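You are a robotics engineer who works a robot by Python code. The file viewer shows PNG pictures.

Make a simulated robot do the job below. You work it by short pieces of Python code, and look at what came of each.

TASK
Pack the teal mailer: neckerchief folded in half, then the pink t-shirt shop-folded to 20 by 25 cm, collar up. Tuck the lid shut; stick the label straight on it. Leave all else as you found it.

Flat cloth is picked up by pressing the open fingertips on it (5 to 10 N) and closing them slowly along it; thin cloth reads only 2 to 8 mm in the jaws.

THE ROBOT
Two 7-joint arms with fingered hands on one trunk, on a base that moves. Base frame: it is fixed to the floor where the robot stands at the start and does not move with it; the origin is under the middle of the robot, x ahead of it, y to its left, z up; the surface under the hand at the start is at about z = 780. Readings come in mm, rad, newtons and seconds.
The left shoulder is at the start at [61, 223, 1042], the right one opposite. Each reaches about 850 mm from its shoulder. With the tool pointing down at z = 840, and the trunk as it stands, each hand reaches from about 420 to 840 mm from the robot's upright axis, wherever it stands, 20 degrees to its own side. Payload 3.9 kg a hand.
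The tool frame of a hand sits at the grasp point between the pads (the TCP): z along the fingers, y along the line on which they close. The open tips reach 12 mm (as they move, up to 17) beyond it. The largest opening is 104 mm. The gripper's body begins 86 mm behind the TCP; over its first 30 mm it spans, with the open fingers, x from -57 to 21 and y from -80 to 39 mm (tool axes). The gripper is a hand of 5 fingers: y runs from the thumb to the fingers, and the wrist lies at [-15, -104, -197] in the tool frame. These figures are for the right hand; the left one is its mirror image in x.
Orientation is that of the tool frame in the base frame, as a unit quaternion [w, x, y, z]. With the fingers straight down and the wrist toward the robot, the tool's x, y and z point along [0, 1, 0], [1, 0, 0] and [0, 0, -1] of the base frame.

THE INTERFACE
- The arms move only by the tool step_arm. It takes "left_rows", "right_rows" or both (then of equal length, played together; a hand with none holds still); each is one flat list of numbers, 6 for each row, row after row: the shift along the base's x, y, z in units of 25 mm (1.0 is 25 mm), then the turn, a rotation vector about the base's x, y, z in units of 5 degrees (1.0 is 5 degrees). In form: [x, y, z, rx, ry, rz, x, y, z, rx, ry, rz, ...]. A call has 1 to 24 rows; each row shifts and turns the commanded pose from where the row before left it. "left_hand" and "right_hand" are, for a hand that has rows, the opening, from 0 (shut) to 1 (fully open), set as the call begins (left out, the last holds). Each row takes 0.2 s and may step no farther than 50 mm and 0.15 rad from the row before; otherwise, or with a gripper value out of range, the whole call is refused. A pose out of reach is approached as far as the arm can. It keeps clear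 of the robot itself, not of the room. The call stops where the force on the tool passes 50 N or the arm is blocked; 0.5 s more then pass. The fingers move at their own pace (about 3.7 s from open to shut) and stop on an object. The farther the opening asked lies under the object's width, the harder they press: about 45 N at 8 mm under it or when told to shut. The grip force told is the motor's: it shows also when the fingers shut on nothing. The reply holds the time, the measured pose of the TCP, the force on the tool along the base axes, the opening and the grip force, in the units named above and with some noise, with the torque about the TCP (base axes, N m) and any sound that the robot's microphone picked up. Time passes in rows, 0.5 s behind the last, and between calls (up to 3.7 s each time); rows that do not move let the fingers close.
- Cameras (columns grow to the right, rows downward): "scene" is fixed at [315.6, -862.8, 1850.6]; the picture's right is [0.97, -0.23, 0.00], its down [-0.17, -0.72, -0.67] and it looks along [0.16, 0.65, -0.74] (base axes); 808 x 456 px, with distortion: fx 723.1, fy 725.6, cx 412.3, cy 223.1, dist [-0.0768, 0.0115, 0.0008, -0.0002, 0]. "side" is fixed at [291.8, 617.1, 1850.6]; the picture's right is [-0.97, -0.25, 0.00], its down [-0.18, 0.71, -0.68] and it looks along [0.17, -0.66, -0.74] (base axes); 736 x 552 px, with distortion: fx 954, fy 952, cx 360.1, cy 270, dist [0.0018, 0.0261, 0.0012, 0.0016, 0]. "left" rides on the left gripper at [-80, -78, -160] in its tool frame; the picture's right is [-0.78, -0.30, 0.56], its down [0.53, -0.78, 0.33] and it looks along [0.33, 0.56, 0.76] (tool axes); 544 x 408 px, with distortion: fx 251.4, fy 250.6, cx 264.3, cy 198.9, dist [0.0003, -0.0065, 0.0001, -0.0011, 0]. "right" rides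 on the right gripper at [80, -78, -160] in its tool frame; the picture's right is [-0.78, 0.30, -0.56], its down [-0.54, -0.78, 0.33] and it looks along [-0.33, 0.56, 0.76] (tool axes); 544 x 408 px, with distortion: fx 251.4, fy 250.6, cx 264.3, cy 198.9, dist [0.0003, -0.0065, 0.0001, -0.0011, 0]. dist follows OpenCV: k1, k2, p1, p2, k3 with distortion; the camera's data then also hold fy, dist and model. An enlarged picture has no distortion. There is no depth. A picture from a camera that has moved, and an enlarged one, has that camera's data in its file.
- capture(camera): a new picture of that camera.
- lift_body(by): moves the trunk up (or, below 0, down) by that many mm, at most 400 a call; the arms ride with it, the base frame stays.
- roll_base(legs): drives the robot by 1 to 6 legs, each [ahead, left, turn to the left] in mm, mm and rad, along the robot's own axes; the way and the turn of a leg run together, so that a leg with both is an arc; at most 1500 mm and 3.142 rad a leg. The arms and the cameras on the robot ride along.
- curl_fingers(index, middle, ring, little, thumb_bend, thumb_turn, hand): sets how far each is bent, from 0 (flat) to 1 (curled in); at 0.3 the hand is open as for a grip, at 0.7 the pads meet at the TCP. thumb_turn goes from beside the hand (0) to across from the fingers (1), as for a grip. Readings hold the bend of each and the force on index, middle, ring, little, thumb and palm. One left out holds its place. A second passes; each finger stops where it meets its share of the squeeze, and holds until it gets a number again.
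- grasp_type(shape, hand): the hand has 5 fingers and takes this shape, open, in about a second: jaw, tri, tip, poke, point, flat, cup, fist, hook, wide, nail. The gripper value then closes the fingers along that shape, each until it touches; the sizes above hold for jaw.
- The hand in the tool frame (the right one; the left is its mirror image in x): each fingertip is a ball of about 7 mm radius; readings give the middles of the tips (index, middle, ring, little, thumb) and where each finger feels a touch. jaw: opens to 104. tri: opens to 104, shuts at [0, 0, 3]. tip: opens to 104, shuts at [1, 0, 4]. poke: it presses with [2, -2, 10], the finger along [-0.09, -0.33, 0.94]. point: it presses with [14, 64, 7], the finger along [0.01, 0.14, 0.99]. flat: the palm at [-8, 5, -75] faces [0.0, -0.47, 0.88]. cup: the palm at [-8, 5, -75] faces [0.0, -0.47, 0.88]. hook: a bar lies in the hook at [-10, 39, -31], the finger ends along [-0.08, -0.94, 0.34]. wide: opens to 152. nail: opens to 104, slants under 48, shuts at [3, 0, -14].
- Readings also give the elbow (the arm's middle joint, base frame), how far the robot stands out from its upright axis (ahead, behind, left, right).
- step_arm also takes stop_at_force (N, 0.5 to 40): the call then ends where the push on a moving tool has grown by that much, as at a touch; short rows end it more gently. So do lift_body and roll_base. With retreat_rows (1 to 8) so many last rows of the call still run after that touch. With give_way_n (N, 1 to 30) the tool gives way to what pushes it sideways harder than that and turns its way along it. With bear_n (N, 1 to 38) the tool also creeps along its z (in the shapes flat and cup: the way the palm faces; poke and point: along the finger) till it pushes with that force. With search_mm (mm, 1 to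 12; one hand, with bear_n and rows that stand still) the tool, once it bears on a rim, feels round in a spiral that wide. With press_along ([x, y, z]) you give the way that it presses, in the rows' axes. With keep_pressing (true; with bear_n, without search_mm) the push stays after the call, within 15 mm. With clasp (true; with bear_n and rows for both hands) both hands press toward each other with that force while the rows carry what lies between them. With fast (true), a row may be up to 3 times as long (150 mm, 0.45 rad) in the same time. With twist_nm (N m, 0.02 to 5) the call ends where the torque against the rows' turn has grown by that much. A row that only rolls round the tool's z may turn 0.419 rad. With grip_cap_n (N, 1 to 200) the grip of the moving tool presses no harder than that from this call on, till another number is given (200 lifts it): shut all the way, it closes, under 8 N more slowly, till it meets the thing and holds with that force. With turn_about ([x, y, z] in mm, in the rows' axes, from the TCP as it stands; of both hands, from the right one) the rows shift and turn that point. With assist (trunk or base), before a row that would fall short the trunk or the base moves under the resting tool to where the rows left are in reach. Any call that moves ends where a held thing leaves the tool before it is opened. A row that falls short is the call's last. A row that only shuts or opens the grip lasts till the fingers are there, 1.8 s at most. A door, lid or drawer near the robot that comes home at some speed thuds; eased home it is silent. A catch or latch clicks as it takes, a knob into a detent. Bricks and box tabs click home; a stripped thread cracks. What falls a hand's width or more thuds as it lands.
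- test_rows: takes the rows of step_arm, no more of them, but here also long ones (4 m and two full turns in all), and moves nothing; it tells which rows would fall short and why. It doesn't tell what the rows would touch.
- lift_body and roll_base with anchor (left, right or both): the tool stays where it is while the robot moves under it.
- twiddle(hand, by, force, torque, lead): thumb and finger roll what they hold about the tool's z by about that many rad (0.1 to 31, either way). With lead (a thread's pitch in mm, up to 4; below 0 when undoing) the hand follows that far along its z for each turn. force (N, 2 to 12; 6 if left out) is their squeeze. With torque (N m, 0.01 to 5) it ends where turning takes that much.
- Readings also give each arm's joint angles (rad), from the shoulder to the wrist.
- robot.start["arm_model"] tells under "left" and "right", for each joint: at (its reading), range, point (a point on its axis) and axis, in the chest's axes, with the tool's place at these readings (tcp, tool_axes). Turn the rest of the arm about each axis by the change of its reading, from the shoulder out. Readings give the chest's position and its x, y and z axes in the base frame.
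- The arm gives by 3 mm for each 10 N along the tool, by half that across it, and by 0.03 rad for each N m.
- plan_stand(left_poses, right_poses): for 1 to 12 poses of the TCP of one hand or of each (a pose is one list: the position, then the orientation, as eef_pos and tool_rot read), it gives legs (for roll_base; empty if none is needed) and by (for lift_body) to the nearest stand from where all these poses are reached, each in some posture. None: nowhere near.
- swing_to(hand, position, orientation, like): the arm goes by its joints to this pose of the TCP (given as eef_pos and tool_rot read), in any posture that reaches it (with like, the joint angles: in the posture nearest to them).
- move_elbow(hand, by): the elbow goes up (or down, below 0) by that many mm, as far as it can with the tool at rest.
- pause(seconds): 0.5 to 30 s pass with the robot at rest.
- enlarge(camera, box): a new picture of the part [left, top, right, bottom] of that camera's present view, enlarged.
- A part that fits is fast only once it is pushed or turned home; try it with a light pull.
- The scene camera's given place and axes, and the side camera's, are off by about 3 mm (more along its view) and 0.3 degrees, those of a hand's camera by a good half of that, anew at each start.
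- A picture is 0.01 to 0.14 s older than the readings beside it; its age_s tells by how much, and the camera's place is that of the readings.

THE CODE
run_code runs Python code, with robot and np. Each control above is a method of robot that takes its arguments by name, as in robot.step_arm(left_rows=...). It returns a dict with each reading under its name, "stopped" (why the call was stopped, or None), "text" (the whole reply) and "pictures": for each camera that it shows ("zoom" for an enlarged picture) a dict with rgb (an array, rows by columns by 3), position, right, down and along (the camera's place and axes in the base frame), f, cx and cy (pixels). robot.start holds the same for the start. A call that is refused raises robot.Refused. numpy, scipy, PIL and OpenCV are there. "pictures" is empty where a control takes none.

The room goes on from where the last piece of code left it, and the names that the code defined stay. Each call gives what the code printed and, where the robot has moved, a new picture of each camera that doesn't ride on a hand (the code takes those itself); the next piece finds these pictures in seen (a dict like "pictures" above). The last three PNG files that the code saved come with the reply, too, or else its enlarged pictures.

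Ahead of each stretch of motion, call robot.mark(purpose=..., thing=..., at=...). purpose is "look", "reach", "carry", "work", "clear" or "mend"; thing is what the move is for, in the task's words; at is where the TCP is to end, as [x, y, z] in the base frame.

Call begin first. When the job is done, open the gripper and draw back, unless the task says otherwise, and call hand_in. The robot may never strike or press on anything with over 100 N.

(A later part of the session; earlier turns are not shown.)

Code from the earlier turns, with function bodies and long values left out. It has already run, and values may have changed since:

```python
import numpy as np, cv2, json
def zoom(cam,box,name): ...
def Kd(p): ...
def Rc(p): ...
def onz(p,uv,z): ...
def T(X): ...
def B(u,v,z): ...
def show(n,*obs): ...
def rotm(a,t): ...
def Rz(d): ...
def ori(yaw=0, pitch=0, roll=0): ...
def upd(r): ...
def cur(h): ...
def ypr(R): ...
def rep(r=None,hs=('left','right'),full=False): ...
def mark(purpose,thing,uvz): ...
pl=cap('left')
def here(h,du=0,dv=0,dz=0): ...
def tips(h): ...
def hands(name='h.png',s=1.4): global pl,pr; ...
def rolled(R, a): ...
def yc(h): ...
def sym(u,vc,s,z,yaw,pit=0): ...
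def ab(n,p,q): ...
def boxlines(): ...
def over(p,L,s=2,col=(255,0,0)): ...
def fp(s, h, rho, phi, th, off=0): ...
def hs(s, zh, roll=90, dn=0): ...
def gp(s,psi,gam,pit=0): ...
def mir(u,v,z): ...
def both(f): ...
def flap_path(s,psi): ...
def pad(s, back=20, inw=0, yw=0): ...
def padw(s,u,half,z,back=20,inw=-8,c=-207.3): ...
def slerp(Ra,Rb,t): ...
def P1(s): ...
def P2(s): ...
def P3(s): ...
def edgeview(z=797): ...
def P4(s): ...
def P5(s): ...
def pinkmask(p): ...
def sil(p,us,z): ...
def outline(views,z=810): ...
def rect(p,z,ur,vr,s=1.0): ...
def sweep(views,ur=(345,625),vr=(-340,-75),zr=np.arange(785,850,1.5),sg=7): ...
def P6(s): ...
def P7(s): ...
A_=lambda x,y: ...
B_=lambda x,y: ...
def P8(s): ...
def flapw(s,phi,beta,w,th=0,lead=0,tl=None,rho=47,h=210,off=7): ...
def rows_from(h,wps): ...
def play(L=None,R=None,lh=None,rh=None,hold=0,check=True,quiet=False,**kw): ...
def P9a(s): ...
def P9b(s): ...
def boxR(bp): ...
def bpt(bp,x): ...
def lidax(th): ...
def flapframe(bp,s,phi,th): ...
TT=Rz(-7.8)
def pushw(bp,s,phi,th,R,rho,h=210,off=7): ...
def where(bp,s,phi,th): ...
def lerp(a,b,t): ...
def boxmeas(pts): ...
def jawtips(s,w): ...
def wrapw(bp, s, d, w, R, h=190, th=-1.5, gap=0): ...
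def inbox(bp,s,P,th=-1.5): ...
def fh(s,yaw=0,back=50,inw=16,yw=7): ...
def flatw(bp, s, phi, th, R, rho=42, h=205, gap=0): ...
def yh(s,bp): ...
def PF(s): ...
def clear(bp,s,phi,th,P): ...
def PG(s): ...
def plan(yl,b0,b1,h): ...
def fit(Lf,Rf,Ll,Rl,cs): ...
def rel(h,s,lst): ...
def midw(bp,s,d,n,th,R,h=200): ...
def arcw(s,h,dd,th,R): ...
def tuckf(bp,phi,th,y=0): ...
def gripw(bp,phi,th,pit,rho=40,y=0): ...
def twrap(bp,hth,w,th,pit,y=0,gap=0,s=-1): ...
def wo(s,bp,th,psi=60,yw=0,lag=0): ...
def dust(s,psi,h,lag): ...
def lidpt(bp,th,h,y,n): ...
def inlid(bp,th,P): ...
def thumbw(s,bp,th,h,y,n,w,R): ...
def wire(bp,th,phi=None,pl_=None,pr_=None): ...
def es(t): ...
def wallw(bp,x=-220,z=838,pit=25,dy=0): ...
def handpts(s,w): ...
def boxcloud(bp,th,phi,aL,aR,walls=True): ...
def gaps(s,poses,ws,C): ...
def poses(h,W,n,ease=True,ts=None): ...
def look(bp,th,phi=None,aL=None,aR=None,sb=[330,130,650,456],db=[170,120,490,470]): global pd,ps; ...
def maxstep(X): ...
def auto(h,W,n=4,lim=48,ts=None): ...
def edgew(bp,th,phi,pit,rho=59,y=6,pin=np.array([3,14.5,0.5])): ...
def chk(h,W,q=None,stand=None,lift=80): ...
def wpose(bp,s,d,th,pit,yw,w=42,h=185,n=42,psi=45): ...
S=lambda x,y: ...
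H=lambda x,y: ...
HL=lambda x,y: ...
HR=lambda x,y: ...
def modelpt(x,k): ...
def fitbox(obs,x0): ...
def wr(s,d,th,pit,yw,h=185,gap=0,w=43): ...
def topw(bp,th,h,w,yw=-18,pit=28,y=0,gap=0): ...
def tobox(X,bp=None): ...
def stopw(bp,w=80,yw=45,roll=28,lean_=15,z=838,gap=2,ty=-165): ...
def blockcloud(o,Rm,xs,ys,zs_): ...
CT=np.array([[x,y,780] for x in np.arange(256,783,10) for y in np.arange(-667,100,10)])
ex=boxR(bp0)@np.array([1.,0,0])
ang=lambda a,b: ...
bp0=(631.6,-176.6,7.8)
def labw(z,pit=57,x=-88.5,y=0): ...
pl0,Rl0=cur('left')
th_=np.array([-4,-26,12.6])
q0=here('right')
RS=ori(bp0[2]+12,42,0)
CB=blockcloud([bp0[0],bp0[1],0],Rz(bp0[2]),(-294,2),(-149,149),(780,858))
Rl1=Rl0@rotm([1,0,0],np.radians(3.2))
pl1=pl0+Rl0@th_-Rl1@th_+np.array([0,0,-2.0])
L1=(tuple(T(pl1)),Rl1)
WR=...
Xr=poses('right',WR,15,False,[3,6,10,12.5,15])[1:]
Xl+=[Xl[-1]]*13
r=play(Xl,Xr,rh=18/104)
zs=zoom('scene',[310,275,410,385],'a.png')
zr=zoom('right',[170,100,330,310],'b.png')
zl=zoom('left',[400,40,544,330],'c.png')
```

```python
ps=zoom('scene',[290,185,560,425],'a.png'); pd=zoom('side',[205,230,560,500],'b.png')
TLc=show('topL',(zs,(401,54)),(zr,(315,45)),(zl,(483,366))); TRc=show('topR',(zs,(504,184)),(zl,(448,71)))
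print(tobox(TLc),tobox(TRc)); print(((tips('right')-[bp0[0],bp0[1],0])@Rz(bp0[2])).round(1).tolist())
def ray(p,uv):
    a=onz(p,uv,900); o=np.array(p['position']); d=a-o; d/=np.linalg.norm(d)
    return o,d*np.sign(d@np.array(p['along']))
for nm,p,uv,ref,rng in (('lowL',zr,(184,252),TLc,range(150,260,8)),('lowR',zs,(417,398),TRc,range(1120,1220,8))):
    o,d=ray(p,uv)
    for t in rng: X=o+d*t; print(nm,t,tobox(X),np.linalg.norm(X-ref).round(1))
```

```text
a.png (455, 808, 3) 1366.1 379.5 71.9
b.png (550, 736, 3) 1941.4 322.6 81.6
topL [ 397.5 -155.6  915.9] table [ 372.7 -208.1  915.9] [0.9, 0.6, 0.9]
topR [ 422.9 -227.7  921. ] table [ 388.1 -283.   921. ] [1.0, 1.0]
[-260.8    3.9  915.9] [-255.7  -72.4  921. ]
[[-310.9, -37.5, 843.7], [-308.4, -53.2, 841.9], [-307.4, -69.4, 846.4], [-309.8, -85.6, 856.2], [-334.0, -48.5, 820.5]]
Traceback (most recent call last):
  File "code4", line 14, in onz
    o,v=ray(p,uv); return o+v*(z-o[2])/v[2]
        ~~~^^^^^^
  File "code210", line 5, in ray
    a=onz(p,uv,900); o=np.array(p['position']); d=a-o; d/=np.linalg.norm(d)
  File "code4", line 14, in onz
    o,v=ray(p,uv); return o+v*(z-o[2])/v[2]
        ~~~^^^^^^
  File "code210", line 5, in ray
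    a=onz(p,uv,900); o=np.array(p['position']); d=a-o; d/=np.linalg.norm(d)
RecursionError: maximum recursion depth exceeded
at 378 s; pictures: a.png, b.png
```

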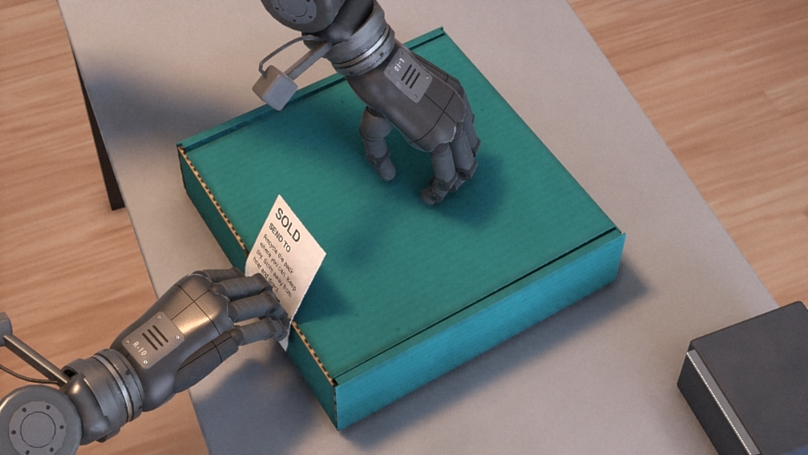

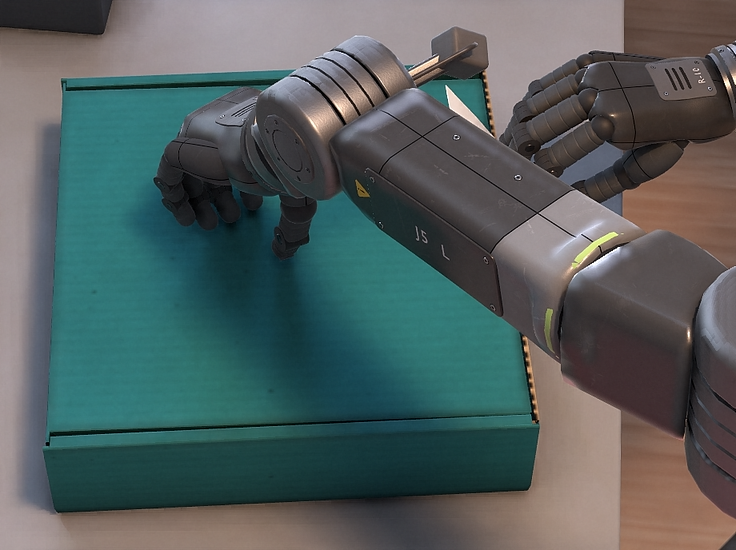

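```python
def ray(p,uv):
    K,d=Kd(p); n_=cv2.undistortPoints(np.array([[uv]],float),K,d)[0,0]
    v=Rc(p).T@np.array([n_[0],n_[1],1.]); return np.array(p['position'],float),v/np.linalg.norm(v)
print(show('topR',(zs,(504,184)),(zl,(448,71))))
bp0,_=fitbox([(ps,'RLt',(442,27)),(ps,'RRt',(625,233)),(ps,'FRt',(335,388)),(ps,'FLt',(177,146)),(pd,'RRt',(61,80)),(pd,'RLt',(44,447)),(pd,'FLt',(539,424))],list(bp0)+[90])
print(tobox(TLc),tobox(TRc)); print(((tips('right')-[bp0[0],bp0[1],0])@Rz(bp0[2])).round(1).tolist())
for nm,p,uv,ref,rng in (('lowL',zr,(184,252),TLc,range(170,225,6)),('lowR',zs,(417,398),TRc,range(1140,1200,6))):
    o,d=ray(p,uv)
    for t in rng: X=o+d*t; print(nm,t,tobox(X),np.linalg.norm(X-ref).round(1))
p,R=cur('right'); print('touch',tobox(p+R@np.array([-11.5,30.4,1.8])))
```

```text
topR [ 422.9 -227.7  921. ] table [ 388.1 -283.   921. ] [1.0, 1.0]
[ 422.9 -227.7  921. ]
bp [ 629.6 -172.1    9.7] th,aL,aR [90.] res [ 1.5 -0.2  1.2  0.8  1.2  0.4  0.7 -2.   0.5 -0.8  0.   1.4  2.3  0.3]
[-259.3    7.9  915.9] [-256.8  -68.6  921. ]
[[-310.7, -31.8, 843.7], [-308.8, -47.7, 841.9], [-308.3, -63.9, 846.4], [-311.3, -79.9, 856.2], [-334.2, -42.1, 820.5]]
lowL 170 [-345.8    2.8  830.8] 121.5
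lowL 176 [-340.4    2.4  828.3] 119.5
lowL 182 [-334.9    2.1  825.8] 117.7
lowL 188 [-329.4    1.9  823.3] 116.3
lowL 194 [-324.     1.6  820.8] 115.1
lowL 200 [-318.6    1.3  818.4] 114.3
lowL 206 [-313.     1.   815.9] 113.8
lowL 212 [-3.076e+02  7.000e-01  8.134e+02] 113.6
lowL 218 [-3.022e+02  4.000e-01  8.109e+02] 113.7
lowL 224 [-2.968e+02  2.000e-01  8.084e+02] 114.1
lowR 1140 [-315.8 -105.8  872.3] 85.1
lowR 1146 [-314.6 -102.9  867.1] 86.2
lowR 1152 [-313.3 -100.1  862. ] 87.6
lowR 1158 [-312.1  -97.3  856.8] 89.5
lowR 1164 [-310.8  -94.5  851.7] 91.7
lowR 1170 [-309.6  -91.7  846.5] 94.2
lowR 1176 [-308.4  -88.8  841.4] 97.0
lowR 1182 [-307.1  -86.   836.2] 100.2
lowR 1188 [-305.9  -83.2  831.1] 103.5
lowR 1194 [-304.6  -80.4  825.9] 107.1
touch [-298.8  -47.3  854.3]
at 378 s; pictures: none, as the robot has not moved
```

```python
ex=boxR(bp0)@np.array([1.,0,0]); ey=boxR(bp0)@np.array([0,1.,0])
up=np.array([np.cos(np.radians(59)),0,np.sin(np.radians(59))])
topc=np.array([-258.3,-24,918.0]); pinp=topc-13*up
RG=ori(bp0[2],-20,0)
def boxw(x,R,pin=np.array([0,0,3.])): return (tuple(bpt(bp0,x)-(TT@R)@pin),R)
GL=boxw(pinp,RG); RL0=cur('left')[1]
WL=[(here('left',0,0,38)[0],RL0),(tuple(bpt(bp0,[-195,-14,948])),slerp(RL0,RG,0.6)),boxw(pinp+np.array([14,0,42]),RG),GL]
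Xl=poses('left',WL,16,False,[3,8.5,12.5,16])[1:]
CLb=np.array([bpt(bp0,np.array([-258.3,y,918.5])-s*up) for s in np.linspace(0,68,12) for y in np.linspace(-70,8,14)])
CB=blockcloud([bp0[0],bp0[1],0],Rz(bp0[2]),(-294,2),(-149,149),(780,856))
print(maxstep(Xl),gaps(1,Xl,[30]*16,np.vstack([CLb,CB])))
pr_,Rr_=cur('right'); PR_,rR=handpts(-1,17); PR_=np.array([T(pr_+Rr_@x) for x in PR_]); PL_,rL=handpts(1,30)
print('hand to hand',min((np.linalg.norm((np.array(x[0])+PL_@(TT@x[1]).T)[:,None]-PR_[None],axis=2)-rL[:,None]-rR[None]).min() for x in Xl))
nxt=[boxw(pinp+np.array([20,0,75]),RG),boxw([-150,0,960],RG),boxw([-115,0,918],ori(bp0[2],-22,0))]
r=robot.test_rows(left_rows=rows_from('left',Xl+nxt)); print(r['text'][:400])
chk('left',[GL]+nxt)
```

```text
(np.float64(17.565306715227038), np.float64(6.510875082944572)) [(11, 4), (24, 4), (35, 4), (44, 4), (53, 4), (62, 4), (61, 16), (50, 16), (40, 16), (32, 16), (29, 16), (29, 0), (23, 4), (13, 4), (6, 0), (12, 8)]
hand to hand 37.103759056021175
every row is in reach
left fingertips at the last pose, as now bent (base frame): [[558.0, -120.0, 909.0], [553.0, -103.0, 907.0], [549.0, -86.0, 911.0], [551.0, -70.0, 921.0], [517.0, -126.0, 926.0]]
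  left [ 373. -240.  910.] [ 1.99  0.02 -2.02  1.43  1.68 -1.16  1.44] 0.1 0.0 elbow [ 209.   24. 1229.] wrist [ 341. -231. 1131.]
  left [ 393. -237.  985.] [ 2.07  0.02 -1.94  1.31  1.79 -1.28  1.3 ] 0.2 0.0 elbow [ 198.   24. 1257.] wrist [ 360. -227. 1206.]
  left [ 483. -197.  963.] [ 1.92 -0.05 -1.96  0.87  1.8  -1.28  0.96] 0.0 0.0 elbow [ 215.    2. 1209.] wrist [ 450. -188. 1184.]
  left [ 517. -191.  921.] [ 1.76 -0.21 -1.96  0.45  1.82 -1.3   0.71] 0.2 0.0 elbow [ 220.  -48. 1156.] wrist [ 492. -180. 1143.]
at 378 s; pictures: scene, side
```

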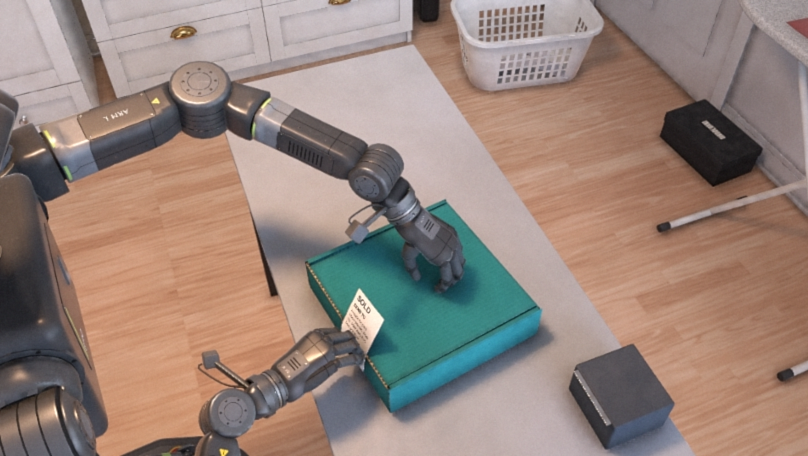

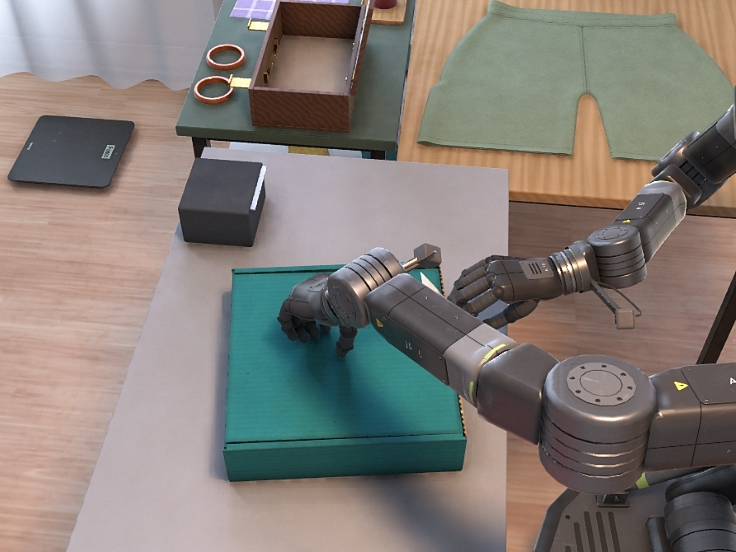

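```python
mark('mend','label (take it by its top)',GL[0])
r=play(Xl,None); rep(None,['right'])
print(((tips('left')-[bp0[0],bp0[1],0])@Rz(bp0[2])).round(1).tolist())
zs=zoom('scene',[300,255,430,395],'a.png'); zr=zoom('right',[150,60,350,310],'b.png'); hands('c.png')
```

```text
t 382.0 stopped: None
   right_touch : [None, [-12.9, 34.9, 0.9], None, None, None]
   left joints allow a turn about the tool's z of : [2.269, -1.222]
  left [ 373.4 -240.5  908.2] ypr [  9.7 -20.3   0.2] F [0.5 0.1 0.3] w 30.6 grip 0.1 ff [0.1, 0.0, 0.0, 0.0, 0.0, 0.0] elbow [ 206.   19. 1240.]
  right [ 318.6 -265.9  832.7] ypr [19.8 41.9  0. ] F [-0.8 -0.3  0.5] w 18.0 grip 0.1 ff [0.0, 0.4, 0.1, 0.1, 0.0, 0.1] elbow [ -20. -610.  853.]
[[-245.1, -30.4, 896.3], [-245.2, -12.3, 897.5], [-243.4, 3.5, 900.1], [-237.5, 19.2, 911.5], [-285.6, -24.2, 914.0]]
a.png (455, 808, 3) 2344.2 558.0 -103.2
b.png (410, 544, 3) 409.9 294.9 227.5
at 382 s; pictures: scene, side, a.png, b.png, c.png
```

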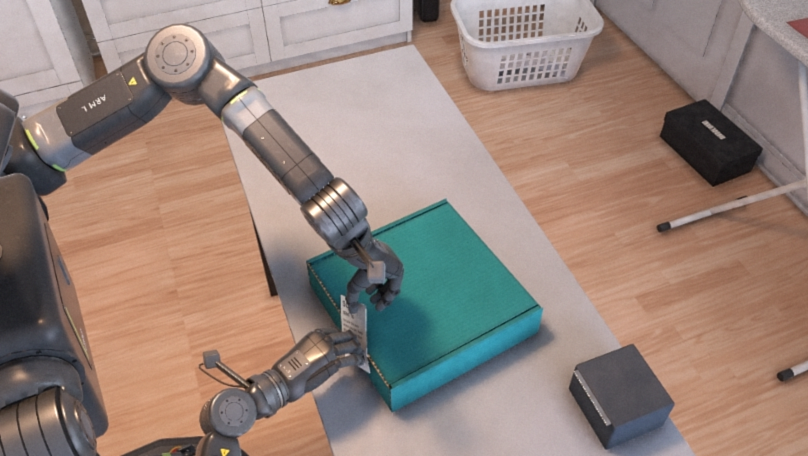

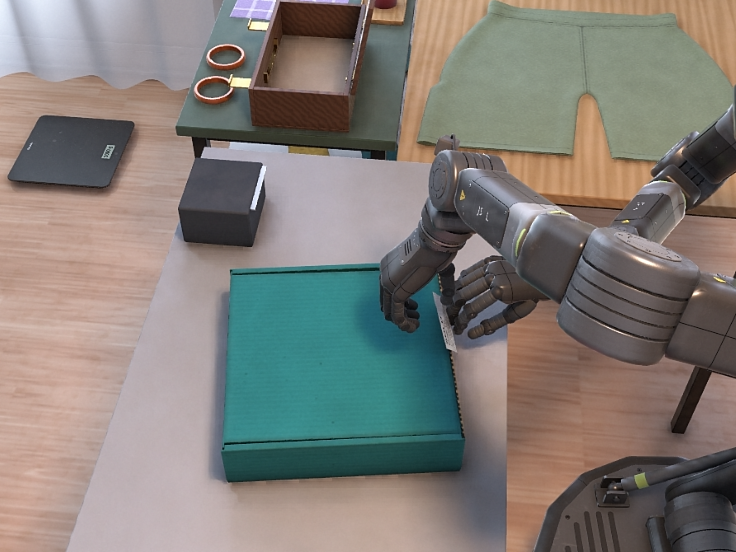

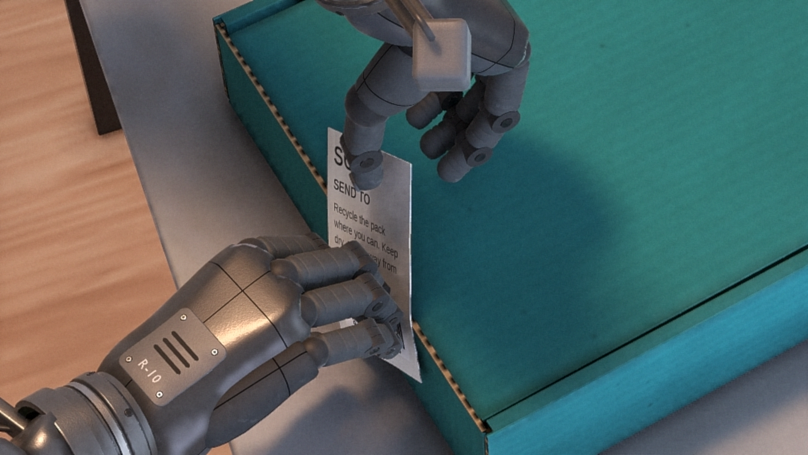

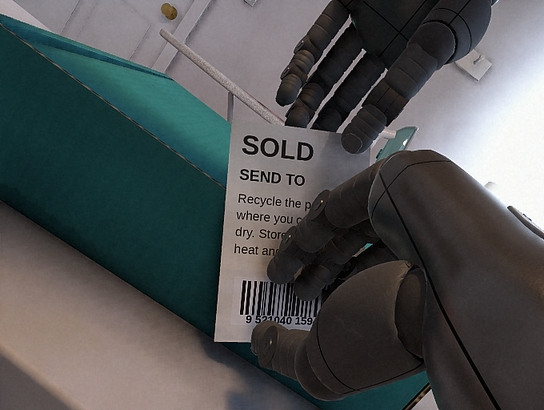

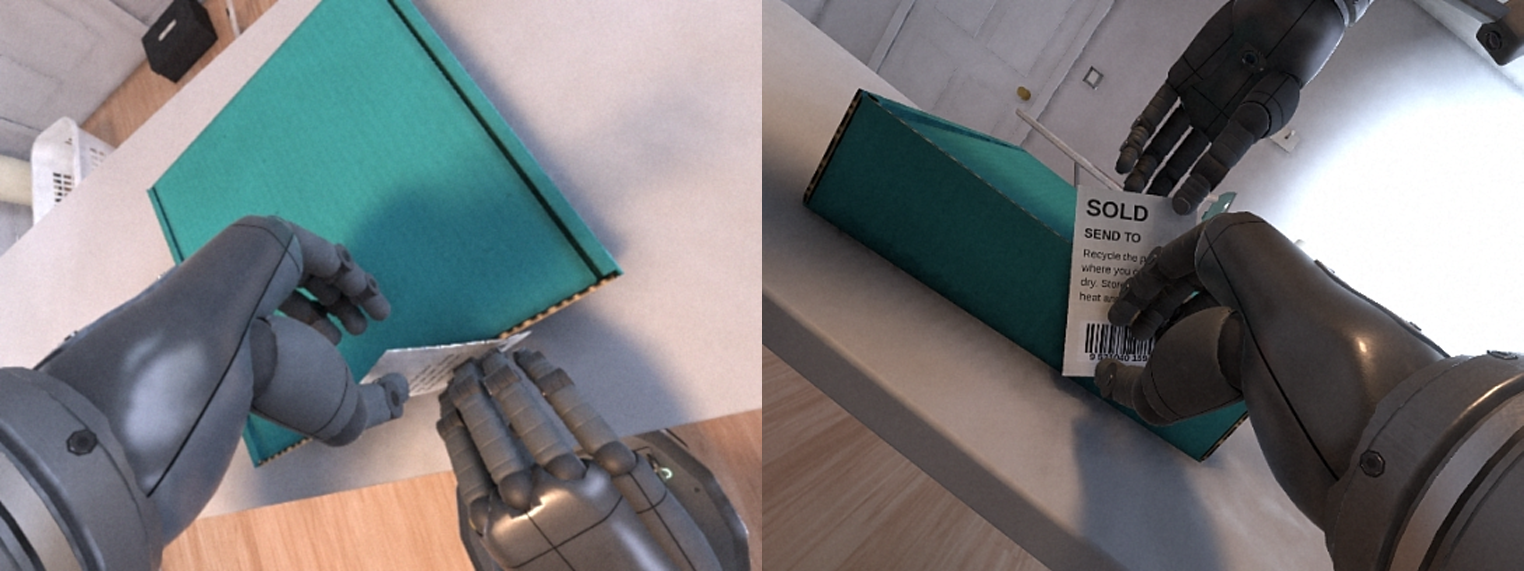

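```python
zd=zoom('side',[400,260,500,370],'b.png')
a=show('topL',(zs,(328,127)),(zr,(231,122))); b=show('topR',(zs,(411,163)),(pl,HL(387,350))); c_=show('lowR',(zs,(422,383)),(pl,HL(528,334)))
print(tobox(a),tobox(b),tobox(c_),np.linalg.norm(a-b),np.linalg.norm(b-c_))
zl=zoom('left',[230,200,400,310],'c.png')
```

```text
b.png (550, 736, 3) 4764.2 -80.7 50.2
topL [ 370.4 -136.   881.8] table [ 348.5 -185.   881.8] [1.2, 1.2]
topR [ 401.6 -205.5  936.2] table [ 370.  -258.1  936.2] [0.5, 0.5]
lowR [ 389.2 -261.1  830.3] table [ 350.2 -311.5  830.3] [2.4, 2.4]
[-279.3   34.7  881.8] [-270.4  -41.   936.2] [-298.9  -90.3  830.3] 93.61116386414609 120.24944906318707
c.png (410, 544, 3) 802.3 109.3 24.7
at 382 s; pictures: b.png, c.png
```

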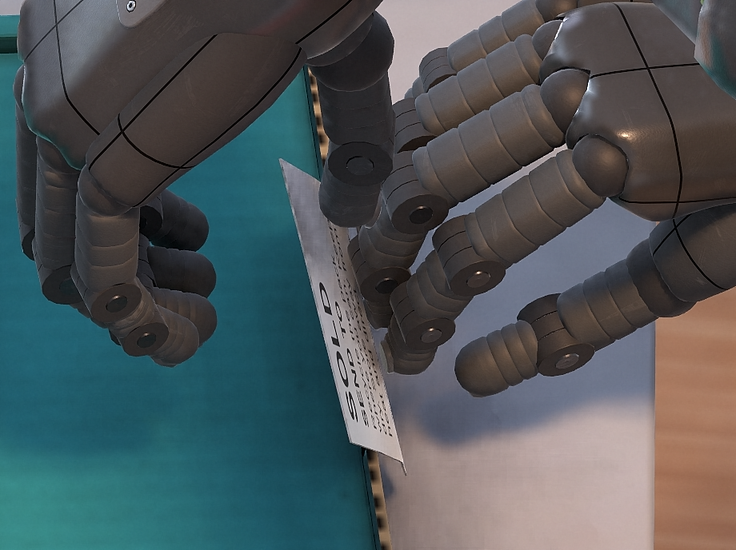

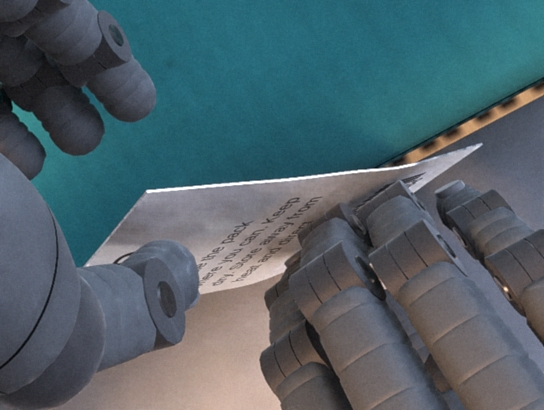

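```python
a=show('topL',(zs,(328,127)),(zr,(231,122)),(zd,(349,444))); b=show('topR',(zs,(411,163)),(zl,(146,190)),(zd,(279,158))); c_=show('lowR',(zs,(422,383)),(zl,(482,144))); d_=show('lowL',(zr,(216,341)),(zd,(406,474)))
for X in (a,b,c_,d_): print(tobox(X))
print(np.linalg.norm(a-b),np.linalg.norm(b-c_),np.linalg.norm(a-d_),np.linalg.norm(c_-d_))
TLb,TRb,BRb,BLb=[tobox(X) for X in (a,b,c_,d_)]
e_w=(TLb-TRb)/np.linalg.norm(TLb-TRb); e_u=((TLb-BLb)+(TRb-BRb)); e_u/=np.linalg.norm(e_u); nn=np.cross(e_w,e_u); print(e_w,e_u,nn)
```

```text
topL [ 370.1 -138.   883.7] table [ 347.9 -187.   883.7] [1.6, 2.6, 2.6]
topR [ 402.  -198.1  923.8] table [ 371.4 -250.8  923.8] [1.4, 2.3, 1.0]
lowR [ 389.9 -264.6  835.4] table [ 350.4 -315.1  835.4] [1.2, 1.2]
lowL [ 360.3 -204.9  791.4] table [ 329.2 -251.9  791.4] [1.9, 1.9]
[-280.2   32.8  883.7]
[-267.8  -34.   923.8]
[-299.3  -93.9  835.4]
[-309.6  -28.   791.4]
78.97866800598749 111.27991732563429 114.41564578325821 79.85142453331687
[-0.15717611  0.84672293 -0.50828727] [0.26985555 0.53483686 0.80070439] [ 0.94982553 -0.01131254 -0.31255646]
at 382 s; pictures: none, as the robot has not moved
```

```python
zt=-e_u; yt=nn-(nn@zt)*zt; yt/=np.linalg.norm(yt); xt=np.cross(yt,zt)
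RG2=Rz(7.8+bp0[2])@np.c_[xt,yt,zt]; print(ypr(RG2))
pinp=(TLb+TRb)/2-14*e_u+4*e_w; GL=boxw(pinp,RG2); print(pinp)
Xl=poses('left',[GL],6)[1:]
CLb=np.array([bpt(bp0,TRb+e_w*w_-e_u*s) for s in np.linspace(0,113,18) for w_ in np.linspace(0,78,14)])
print(maxstep(Xl),gaps(1,Xl,[30]*6,CLb),gaps(1,Xl,[30]*6,CB))
pr_,Rr_=cur('right'); PR_,rR=handpts(-1,18); PR_=np.array([T(pr_+Rr_@x) for x in PR_])
hh=min((np.linalg.norm((np.array(x[0])+PL_@(TT@x[1]).T)[:,None]-PR_[None],axis=2)-rL[:,None]-rR[None]).min() for x in Xl); print(hh)
if hh>8:
    mark('mend','label (take it by its top)',GL[0])
    r=play(Xl,None)
    if r is not None:
        r=upd(robot.step_arm(left_rows=[0.]*6,left_hand=0.0,grip_cap_n=10)); rep(r,full=True)
    zs=zoom('scene',[300,255,430,395],'a.png'); zr=zoom('right',[150,60,350,310],'b.png'); zl=zoom('left',[200,150,420,340],'c.png')
```

```text
[ 20.3 -21.3 -30.7]
[-278.40668211   -4.70082426  890.50698946]
(np.float64(7.360027173862861), np.float64(8.137689365988424)) [(7, 16), (9, 16), (11, 16), (13, 16), (13, 0), (12, 8)] [(30, 4), (27, 4), (20, 8), (13, 8), (8, 8), (6, 8)]
26.856347214554447
t 384.1 stopped: None
   left joints allow a turn about the tool's z of : [6.283, -2.443]
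  left [ 356.4 -220.9  893.2] ypr [ 20.6 -21.1 -31. ] F [-0.1 -0.7 -0.7] w 30.6 grip 0.1 ff [0.1, 0.1, 0.0, 0.0, 0.1, 0.0] elbow [ 184.  149. 1193.]
t 385.7 stopped: None
   left_mean force : [0.02, -0.76, -0.42]
   left_touch : [[-6.6, -2.2, 3.0], [11.4, 0.3, 2.6], None, None, [0.0, -2.0, 4.1]]
   right_mean force : [-0.19, -0.44, 0.27]
   left joints allow a turn about the tool's z of : [6.283, -2.443]
  left [ 356.4 -221.3  893.1] ypr [ 20.6 -21.1 -31. ] F [-0.2 -0.9 -0.4] w 0.0 grip 10.0 ff [4.1, 1.5, 0.2, 0.1, 6.5, 0.0] elbow [ 185.  149. 1193.]
     tips [[-5.9, 2.9, 3.2], [10.8, 6.1, 4.1], [26.7, 0.8, 0.4], [43.4, 3.8, -12.2], [0.0, -7.3, 2.7]] q [1.873, 0.415, -2.026, 1.855, 1.196, -0.703, 2.004]
  right [ 318.1 -265.2  833. ] ypr [19.8 41.9  0. ] F [-0.3 -0.4  0.2] w 18.0 grip 0.1 ff [0.0, 0.1, 0.1, 0.0, 0.0, 0.0] elbow [ -20. -610.  853.]
     tips [[5.7, 16.5, 3.6], [-11.0, 15.6, 3.0], [-27.3, 16.8, 0.0], [-41.5, 18.3, -11.7], [-0.2, -17.5, 3.9]] q [0.096, 0.595, -0.782, 2.276, -0.627, -0.86, 1.045]
a.png (455, 808, 3) 2344.2 558.0 -103.2
b.png (410, 544, 3) 409.9 294.9 227.5
c.png (410, 544, 3) 538.5 173.1 105.2
at 386 s; pictures: scene, side, a.png, b.png, c.png
```

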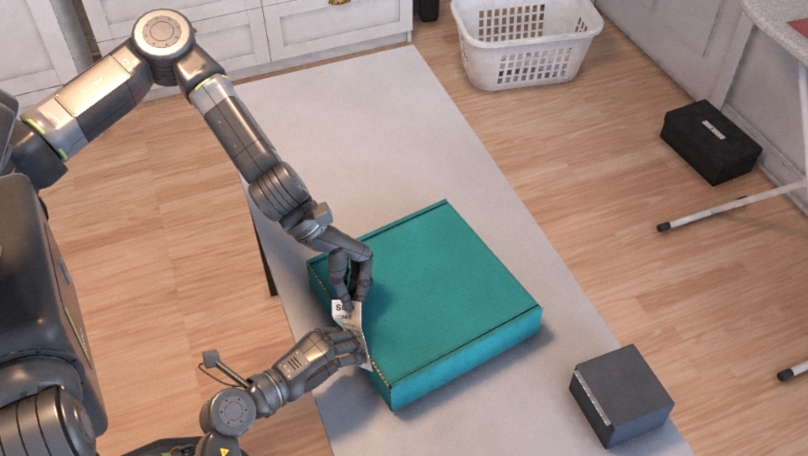

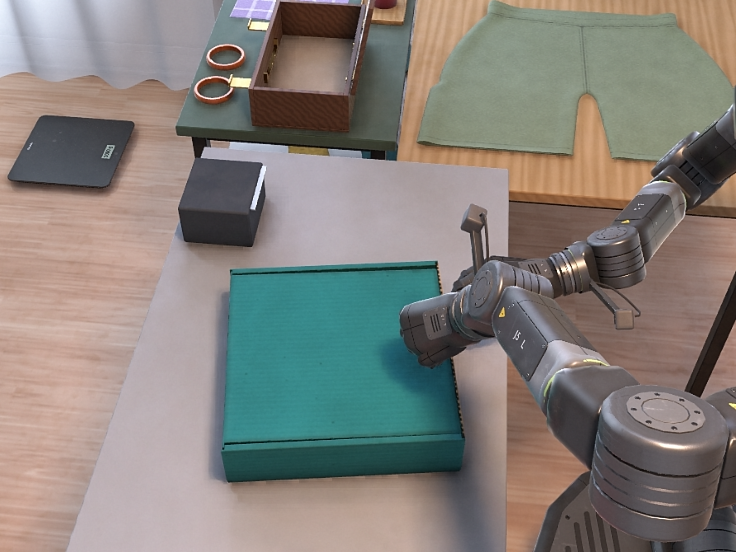

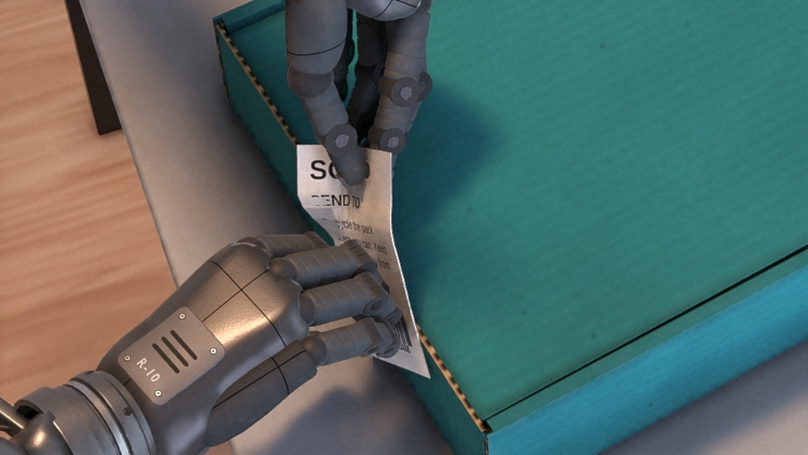

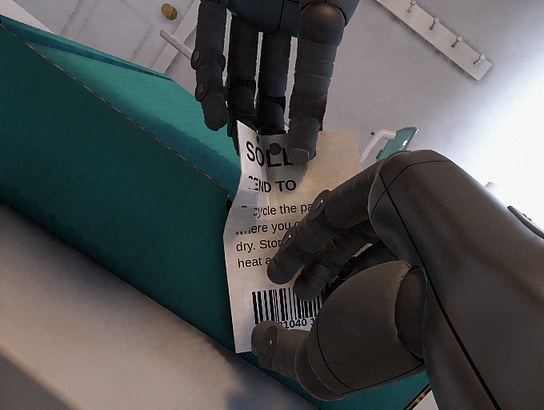

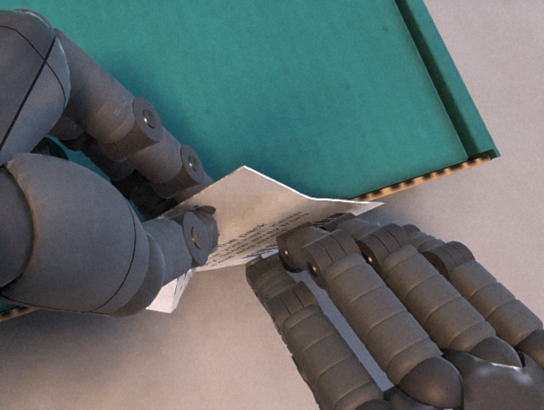

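```python
RH=ori(bp0[2],-20,0); RL0=cur('left')[1]
WL=[boxw([-272,6,935],slerp(RL0,RH,0.35)),boxw([-268,6,972],slerp(RL0,RH,0.85)),boxw([-215,4,974],RH),boxw([-168,4,962],RH)]
Xl=poses('left',WL,15,True,[3.5,7,11,15])[1:]
q0=here('right'); RPR=ori(bp0[2]+12,30,0)
WR=[(tuple(np.array(q0[0])-ex*14-ey*4),q0[1]),(tuple(np.array(q0[0])-ex*14-ey*6+[0,0,14]),q0[1]),(tuple(bpt(bp0,[-322,-40,885])),slerp(q0[1],RPR,0.5)),(tuple(bpt(bp0,[-262,-14,890])),RPR)]
Xr=poses('right',WR,15,False,[2,7,11,15])[1:]
print(maxstep(Xl),maxstep(Xr),gaps(-1,Xr,[18]*15,CB))
low=[tobox(B(*(np.array(x[0])+(TT@x[1])@np.array([sx,0,103.])))).round().tolist() for x in Xl for sx in (-42,34)]; print(low)
PL_,rL=handpts(1,0); PR_,rR=handpts(-1,18)
print('hand to hand',[int((np.linalg.norm((np.array(x[0])+PR_@(TT@x[1]).T)[:,None]-(np.array(y[0])+PL_@(TT@y[1]).T)[None],axis=2)-rR[:,None]-rL[None]).min()) for x,y in zip(Xr,Xl)])
r=robot.test_rows(left_rows=rows_from('left',Xl),right_rows=rows_from('right',Xr)); print(r['text'][:300])
```

```text
(np.float64(24.718009628608858), np.float64(7.212778863490686)) (np.float64(21.720267033349263), np.float64(1.5053368570533734)) [(12, 8), (17, 8), (17, 8), (17, 8), (17, 8), (17, 8), (17, 8), (17, 4), (19, 4), (24, 4), (27, 4), (27, 4), (20, 16), (15, 16), (15, 16)]
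[[-298.0, -90.0, 836.0], [-310.0, -25.0, 798.0], [-298.0, -86.0, 840.0], [-309.0, -20.0, 805.0], [-297.0, -81.0, 846.0], [-308.0, -13.0, 813.0], [-297.0, -74.0, 854.0], [-307.0, -5.0, 824.0], [-298.0, -68.0, 863.0], [-306.0, 4.0, 838.0], [-300.0, -58.0, 874.0], [-305.0, 16.0, 858.0], [-301.0, -47.0, 882.0], [-303.0, 29.0, 874.0], [-290.0, -42.0, 882.0], [-292.0, 34.0, 877.0], [-266.0, -40.0, 881.0], [-267.0, 36.0, 879.0], [-246.0, -38.0, 880.0], [-246.0, 38.0, 880.0], [-232.0, -38.0, 878.0], [-232.0, 38.0, 878.0], [-221.0, -38.0, 875.0], [-221.0, 38.0, 875.0], [-213.0, -38.0, 872.0], [-213.0, 38.0, 872.0], [-207.0, -38.0, 870.0], [-207.0, 38.0, 870.0], [-202.0, -38.0, 868.0], [-202.0, 38.0, 868.0]]
hand to hand [46, 55, 61, 69, 77, 87, 95, 96, 103, 109, 111, 110, 101, 86, 69]
every row is in reach
left fingertips at the last pose, as now bent (base frame): [[489.0, -137.0, 960.0], [487.0, -120.0, 959.0], [479.0, -105.0, 963.0], [480.0, -88.0, 975.0], [479.0, -134.0, 964.0]]
right fingertips at the last pose, as now bent (base frame): [[413.0, -164.0, 894.0], [421.0, -179
at 386 s; pictures: scene, side
```

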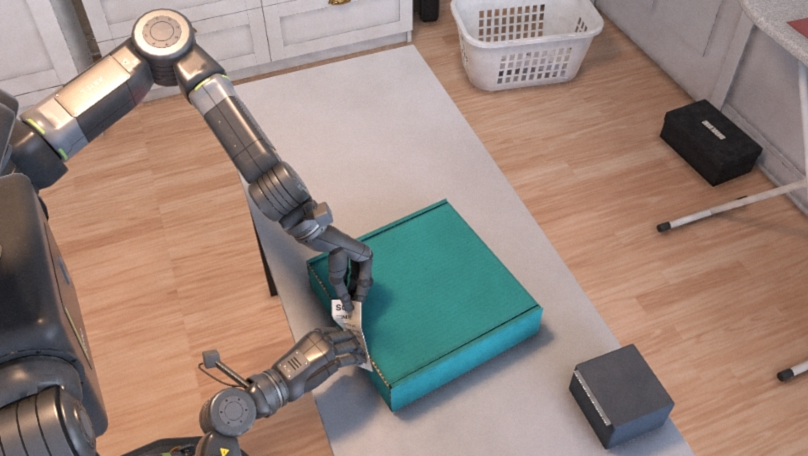

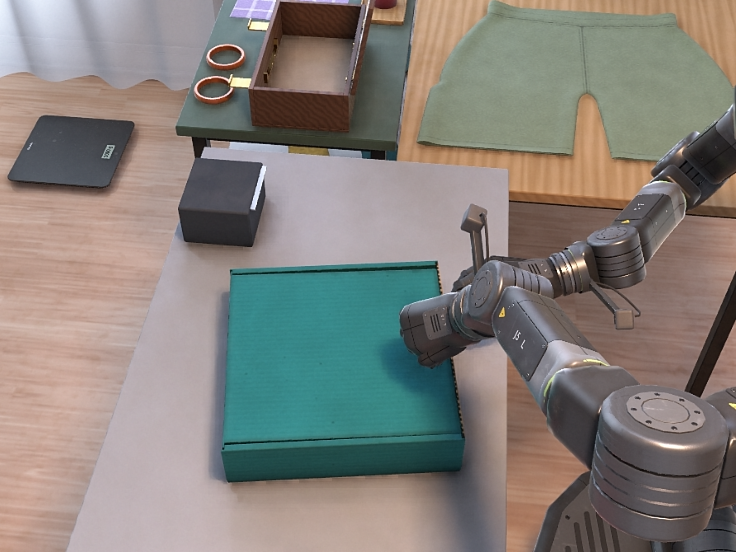

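```python
mark('mend','label (carry it back over the lid)',Xl[-1][0])
r=play(Xl,Xr,check=False)
zs=zoom('scene',[330,200,490,350],'a.png'); zr=zoom('right',[130,40,370,300],'b.png'); zl=zoom('left',[180,130,440,360],'c.png')
```

```text
t 389.2 stopped: None
   left_touch : [[-4.7, -1.4, 2.6], [12.0, -0.6, 2.4], None, None, [0.1, -1.6, 3.9]]
   left joints allow a turn about the tool's z of : [1.396, -0.698]
   right joints allow a turn about the tool's z of : [1.222, -5.236]
  left [ 464.1 -196.2  964.8] ypr [  9.7 -20.1   0.1] F [ 0.3 -0.2  0.7] w 0.0 grip 9.6 ff [6.1, 2.4, 0.1, 0.0, 8.6, 0.0] elbow [ 211.   21. 1226.]
  right [ 374.  -230.3  889.8] ypr [21.6 30.1 -0. ] F [ 0.2  0.1 -0.2] w 18.0 grip 0.0 ff [0.0, 0.1, 0.0, 0.0, 0.1, 0.0] elbow [  98. -562.  870.]
a.png (455, 808, 3) 2196.3 410.9 70.0
b.png (410, 544, 3) 393.9 294.0 250.4
c.png (410, 544, 3) 443.9 189.9 122.3
at 389 s; pictures: scene, side, a.png, b.png, c.png
```

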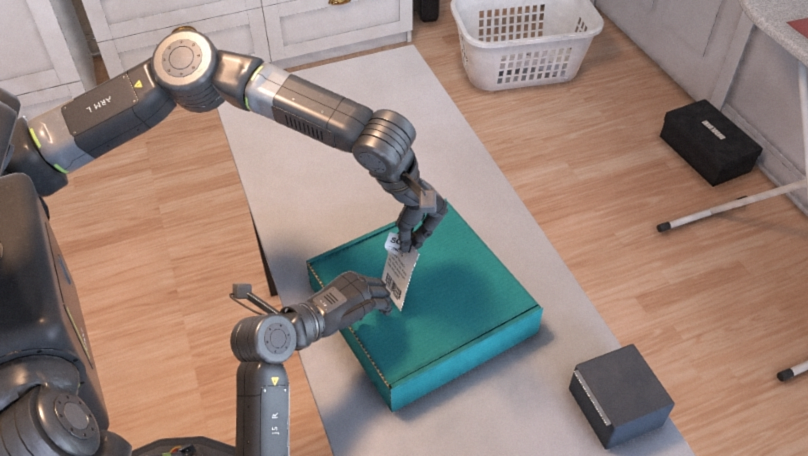

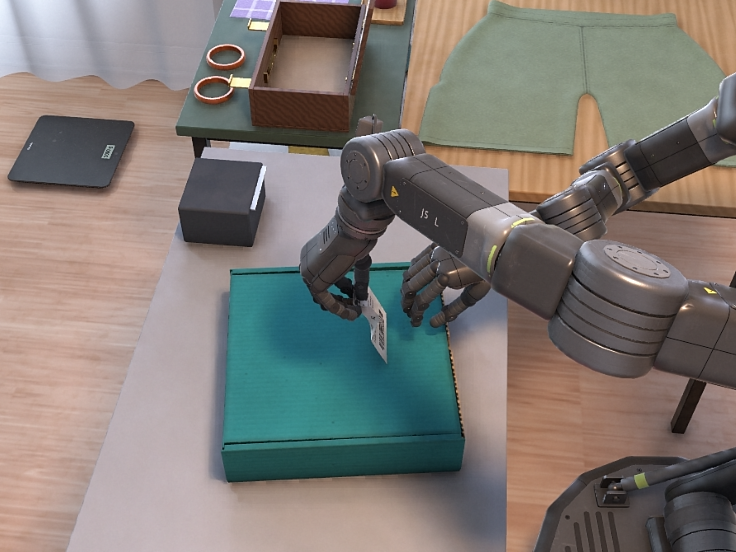

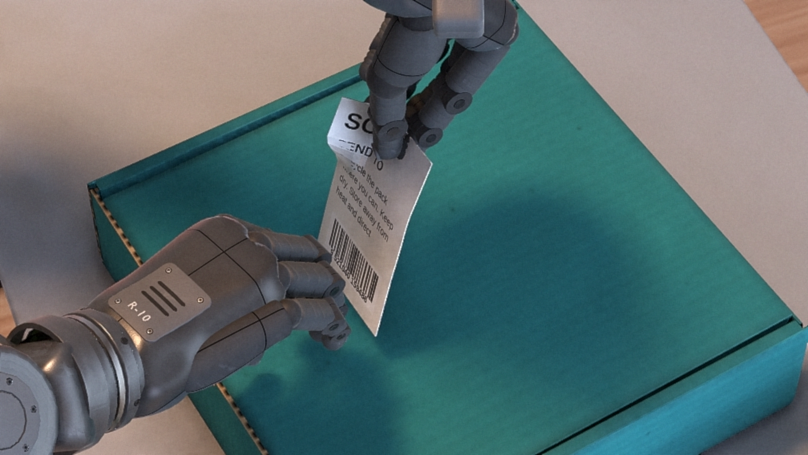

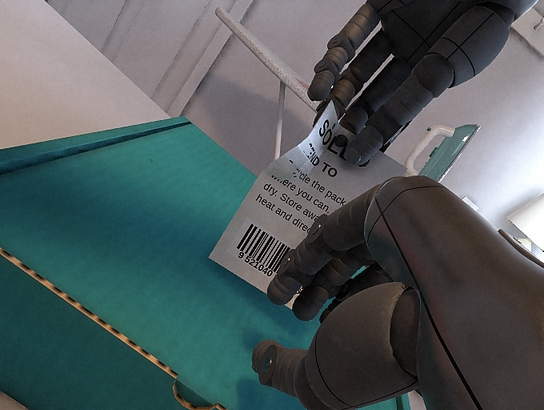

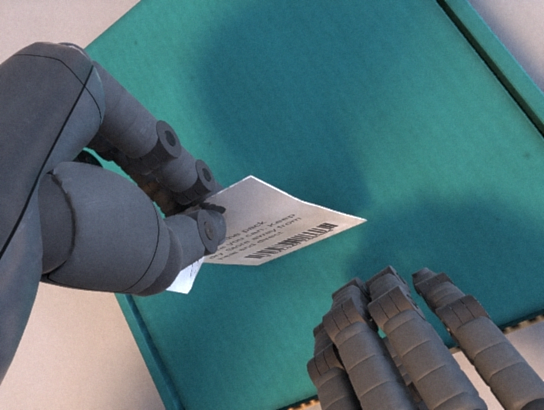

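```python
zd=zoom('side',[320,270,440,380],'b.png'); pd=zoom('side',[205,240,480,495],'c.png'); ps=zoom('scene',[290,185,560,425],'a.png')
a=show('lowL',(zr,(208,257)),(zl,(258,266))); b=show('lowR',(zs,(376,336)),(zl,(367,220))); c_=show('topR',(zs,(432,164)),(zl,(251,176))); d_=show('topL',(zs,(342,97)),(zr,(330,99)))
for X in (a,b,c_,d_): print(tobox(X))
print(np.linalg.norm(a-b),np.linalg.norm(b-c_),np.linalg.norm(a-d_))
```

```text
b.png (550, 736, 3) 4764.2 268.8 -0.1
c.png (550, 736, 3) 2055.7 406.0 64.9
a.png (455, 808, 3) 1366.1 379.5 71.9
lowL [ 437.8 -114.   860.3] table [ 418.3 -172.4  860.3] [1.2, 1.2]
lowR [ 458.5 -189.3  880.5] table [ 428.6 -249.8  880.5] [0.3, 0.3]
topR [ 494.9 -164.6  985.7] table [ 468.  -230.2  985.7] [0.3, 0.3]
topL [ 461.8 -101.6  976.5] table [ 443.7 -163.3  976.5] [0.3, 0.3]
[-208.4   35.4  860.3]
[-211.3  -42.7  880.5]
[-169.1  -30.   985.7]
[-181.8   40.1  976.5]
80.66362253209313 114.0267073978724 119.29878457050604
at 389 s; pictures: b.png, c.png, a.png
```

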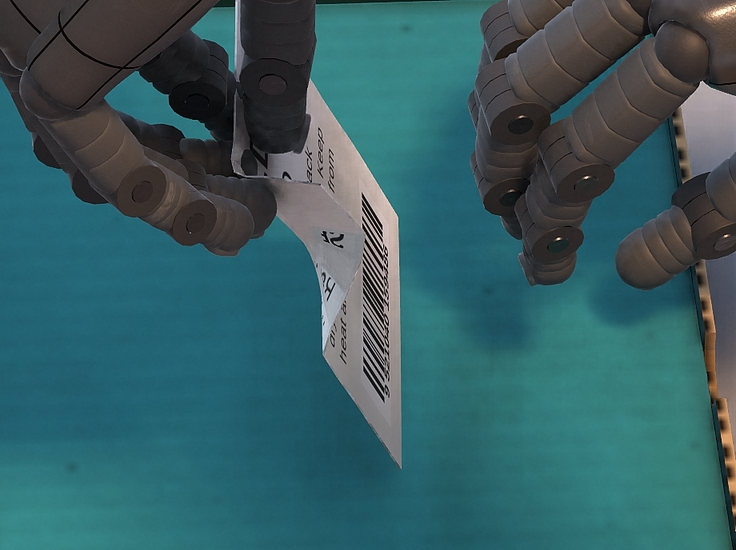

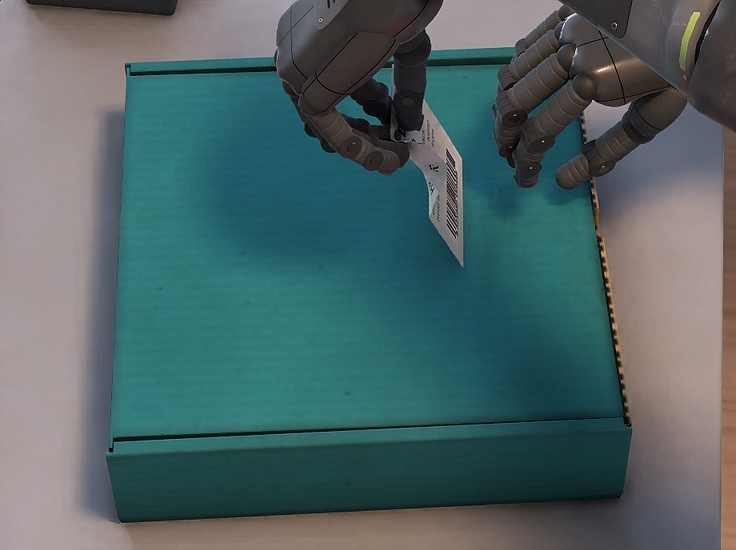

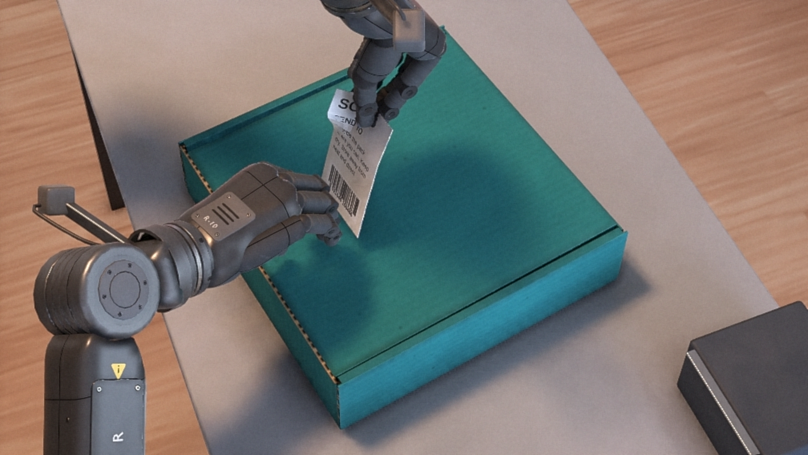

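```python
bp0,_=fitbox([(ps,'RLt',(443,27)),(ps,'RRt',(627,232)),(ps,'FRt',(339,387)),(ps,'FLt',(178,144)),(pd,'RRt',(125,64)),(pd,'RLt',(106,453)),(pd,'FLt',(632,428))],list(bp0)+[90])
a=show('lowL',(zr,(208,257)),(zl,(258,266)),(zd,(402,468))); a2=show('lowL',(zr,(208,257)),(zd,(402,468))); b=show('lowR',(zs,(376,336)),(zl,(367,220)),(zd,(398,218))); b2=show('lowR',(zs,(376,336)),(zd,(398,218)))
for X in (a,a2,b,b2,c_,d_): print(tobox(X))
print(np.linalg.norm(a-b),np.linalg.norm(a2-b2),'tcp',tobox(cur('left')[0]))
```

```text
bp [ 632.  -171.2    9.8] th,aL,aR [90.] res [ 2.  -1.3  1.3  0.1  0.  -0.2  1.8 -1.   0.5 -0.9  1.   1.3  1.7  0.1]
lowL [ 439.7 -114.4  861.1] table [ 420.1 -173.   861.1] [2.4, 1.9, 3.1]
lowL [ 441.2 -113.7  860.7] table [ 421.7 -172.5  860.7] [2.5, 2.5]
lowR [ 459.2 -187.2  875.9] table [ 429.5 -247.8  875.9] [0.8, 2.2, 1.8]
lowR [ 460.1 -186.   875.6] table [ 430.6 -246.7  875.6] [0.5, 0.5]
[-209.1   34.3  861.1]
[-207.4   34.5  860.7]
[-212.5  -41.   875.9]
[-211.3  -40.1  875.6]
[-171.6  -30.2  985.7]
[-184.2   39.8  976.5]
76.80579405227184 76.20045931620098 tcp [-169.7    4.   964.8]
at 389 s; pictures: none, as the robot has not moved
```

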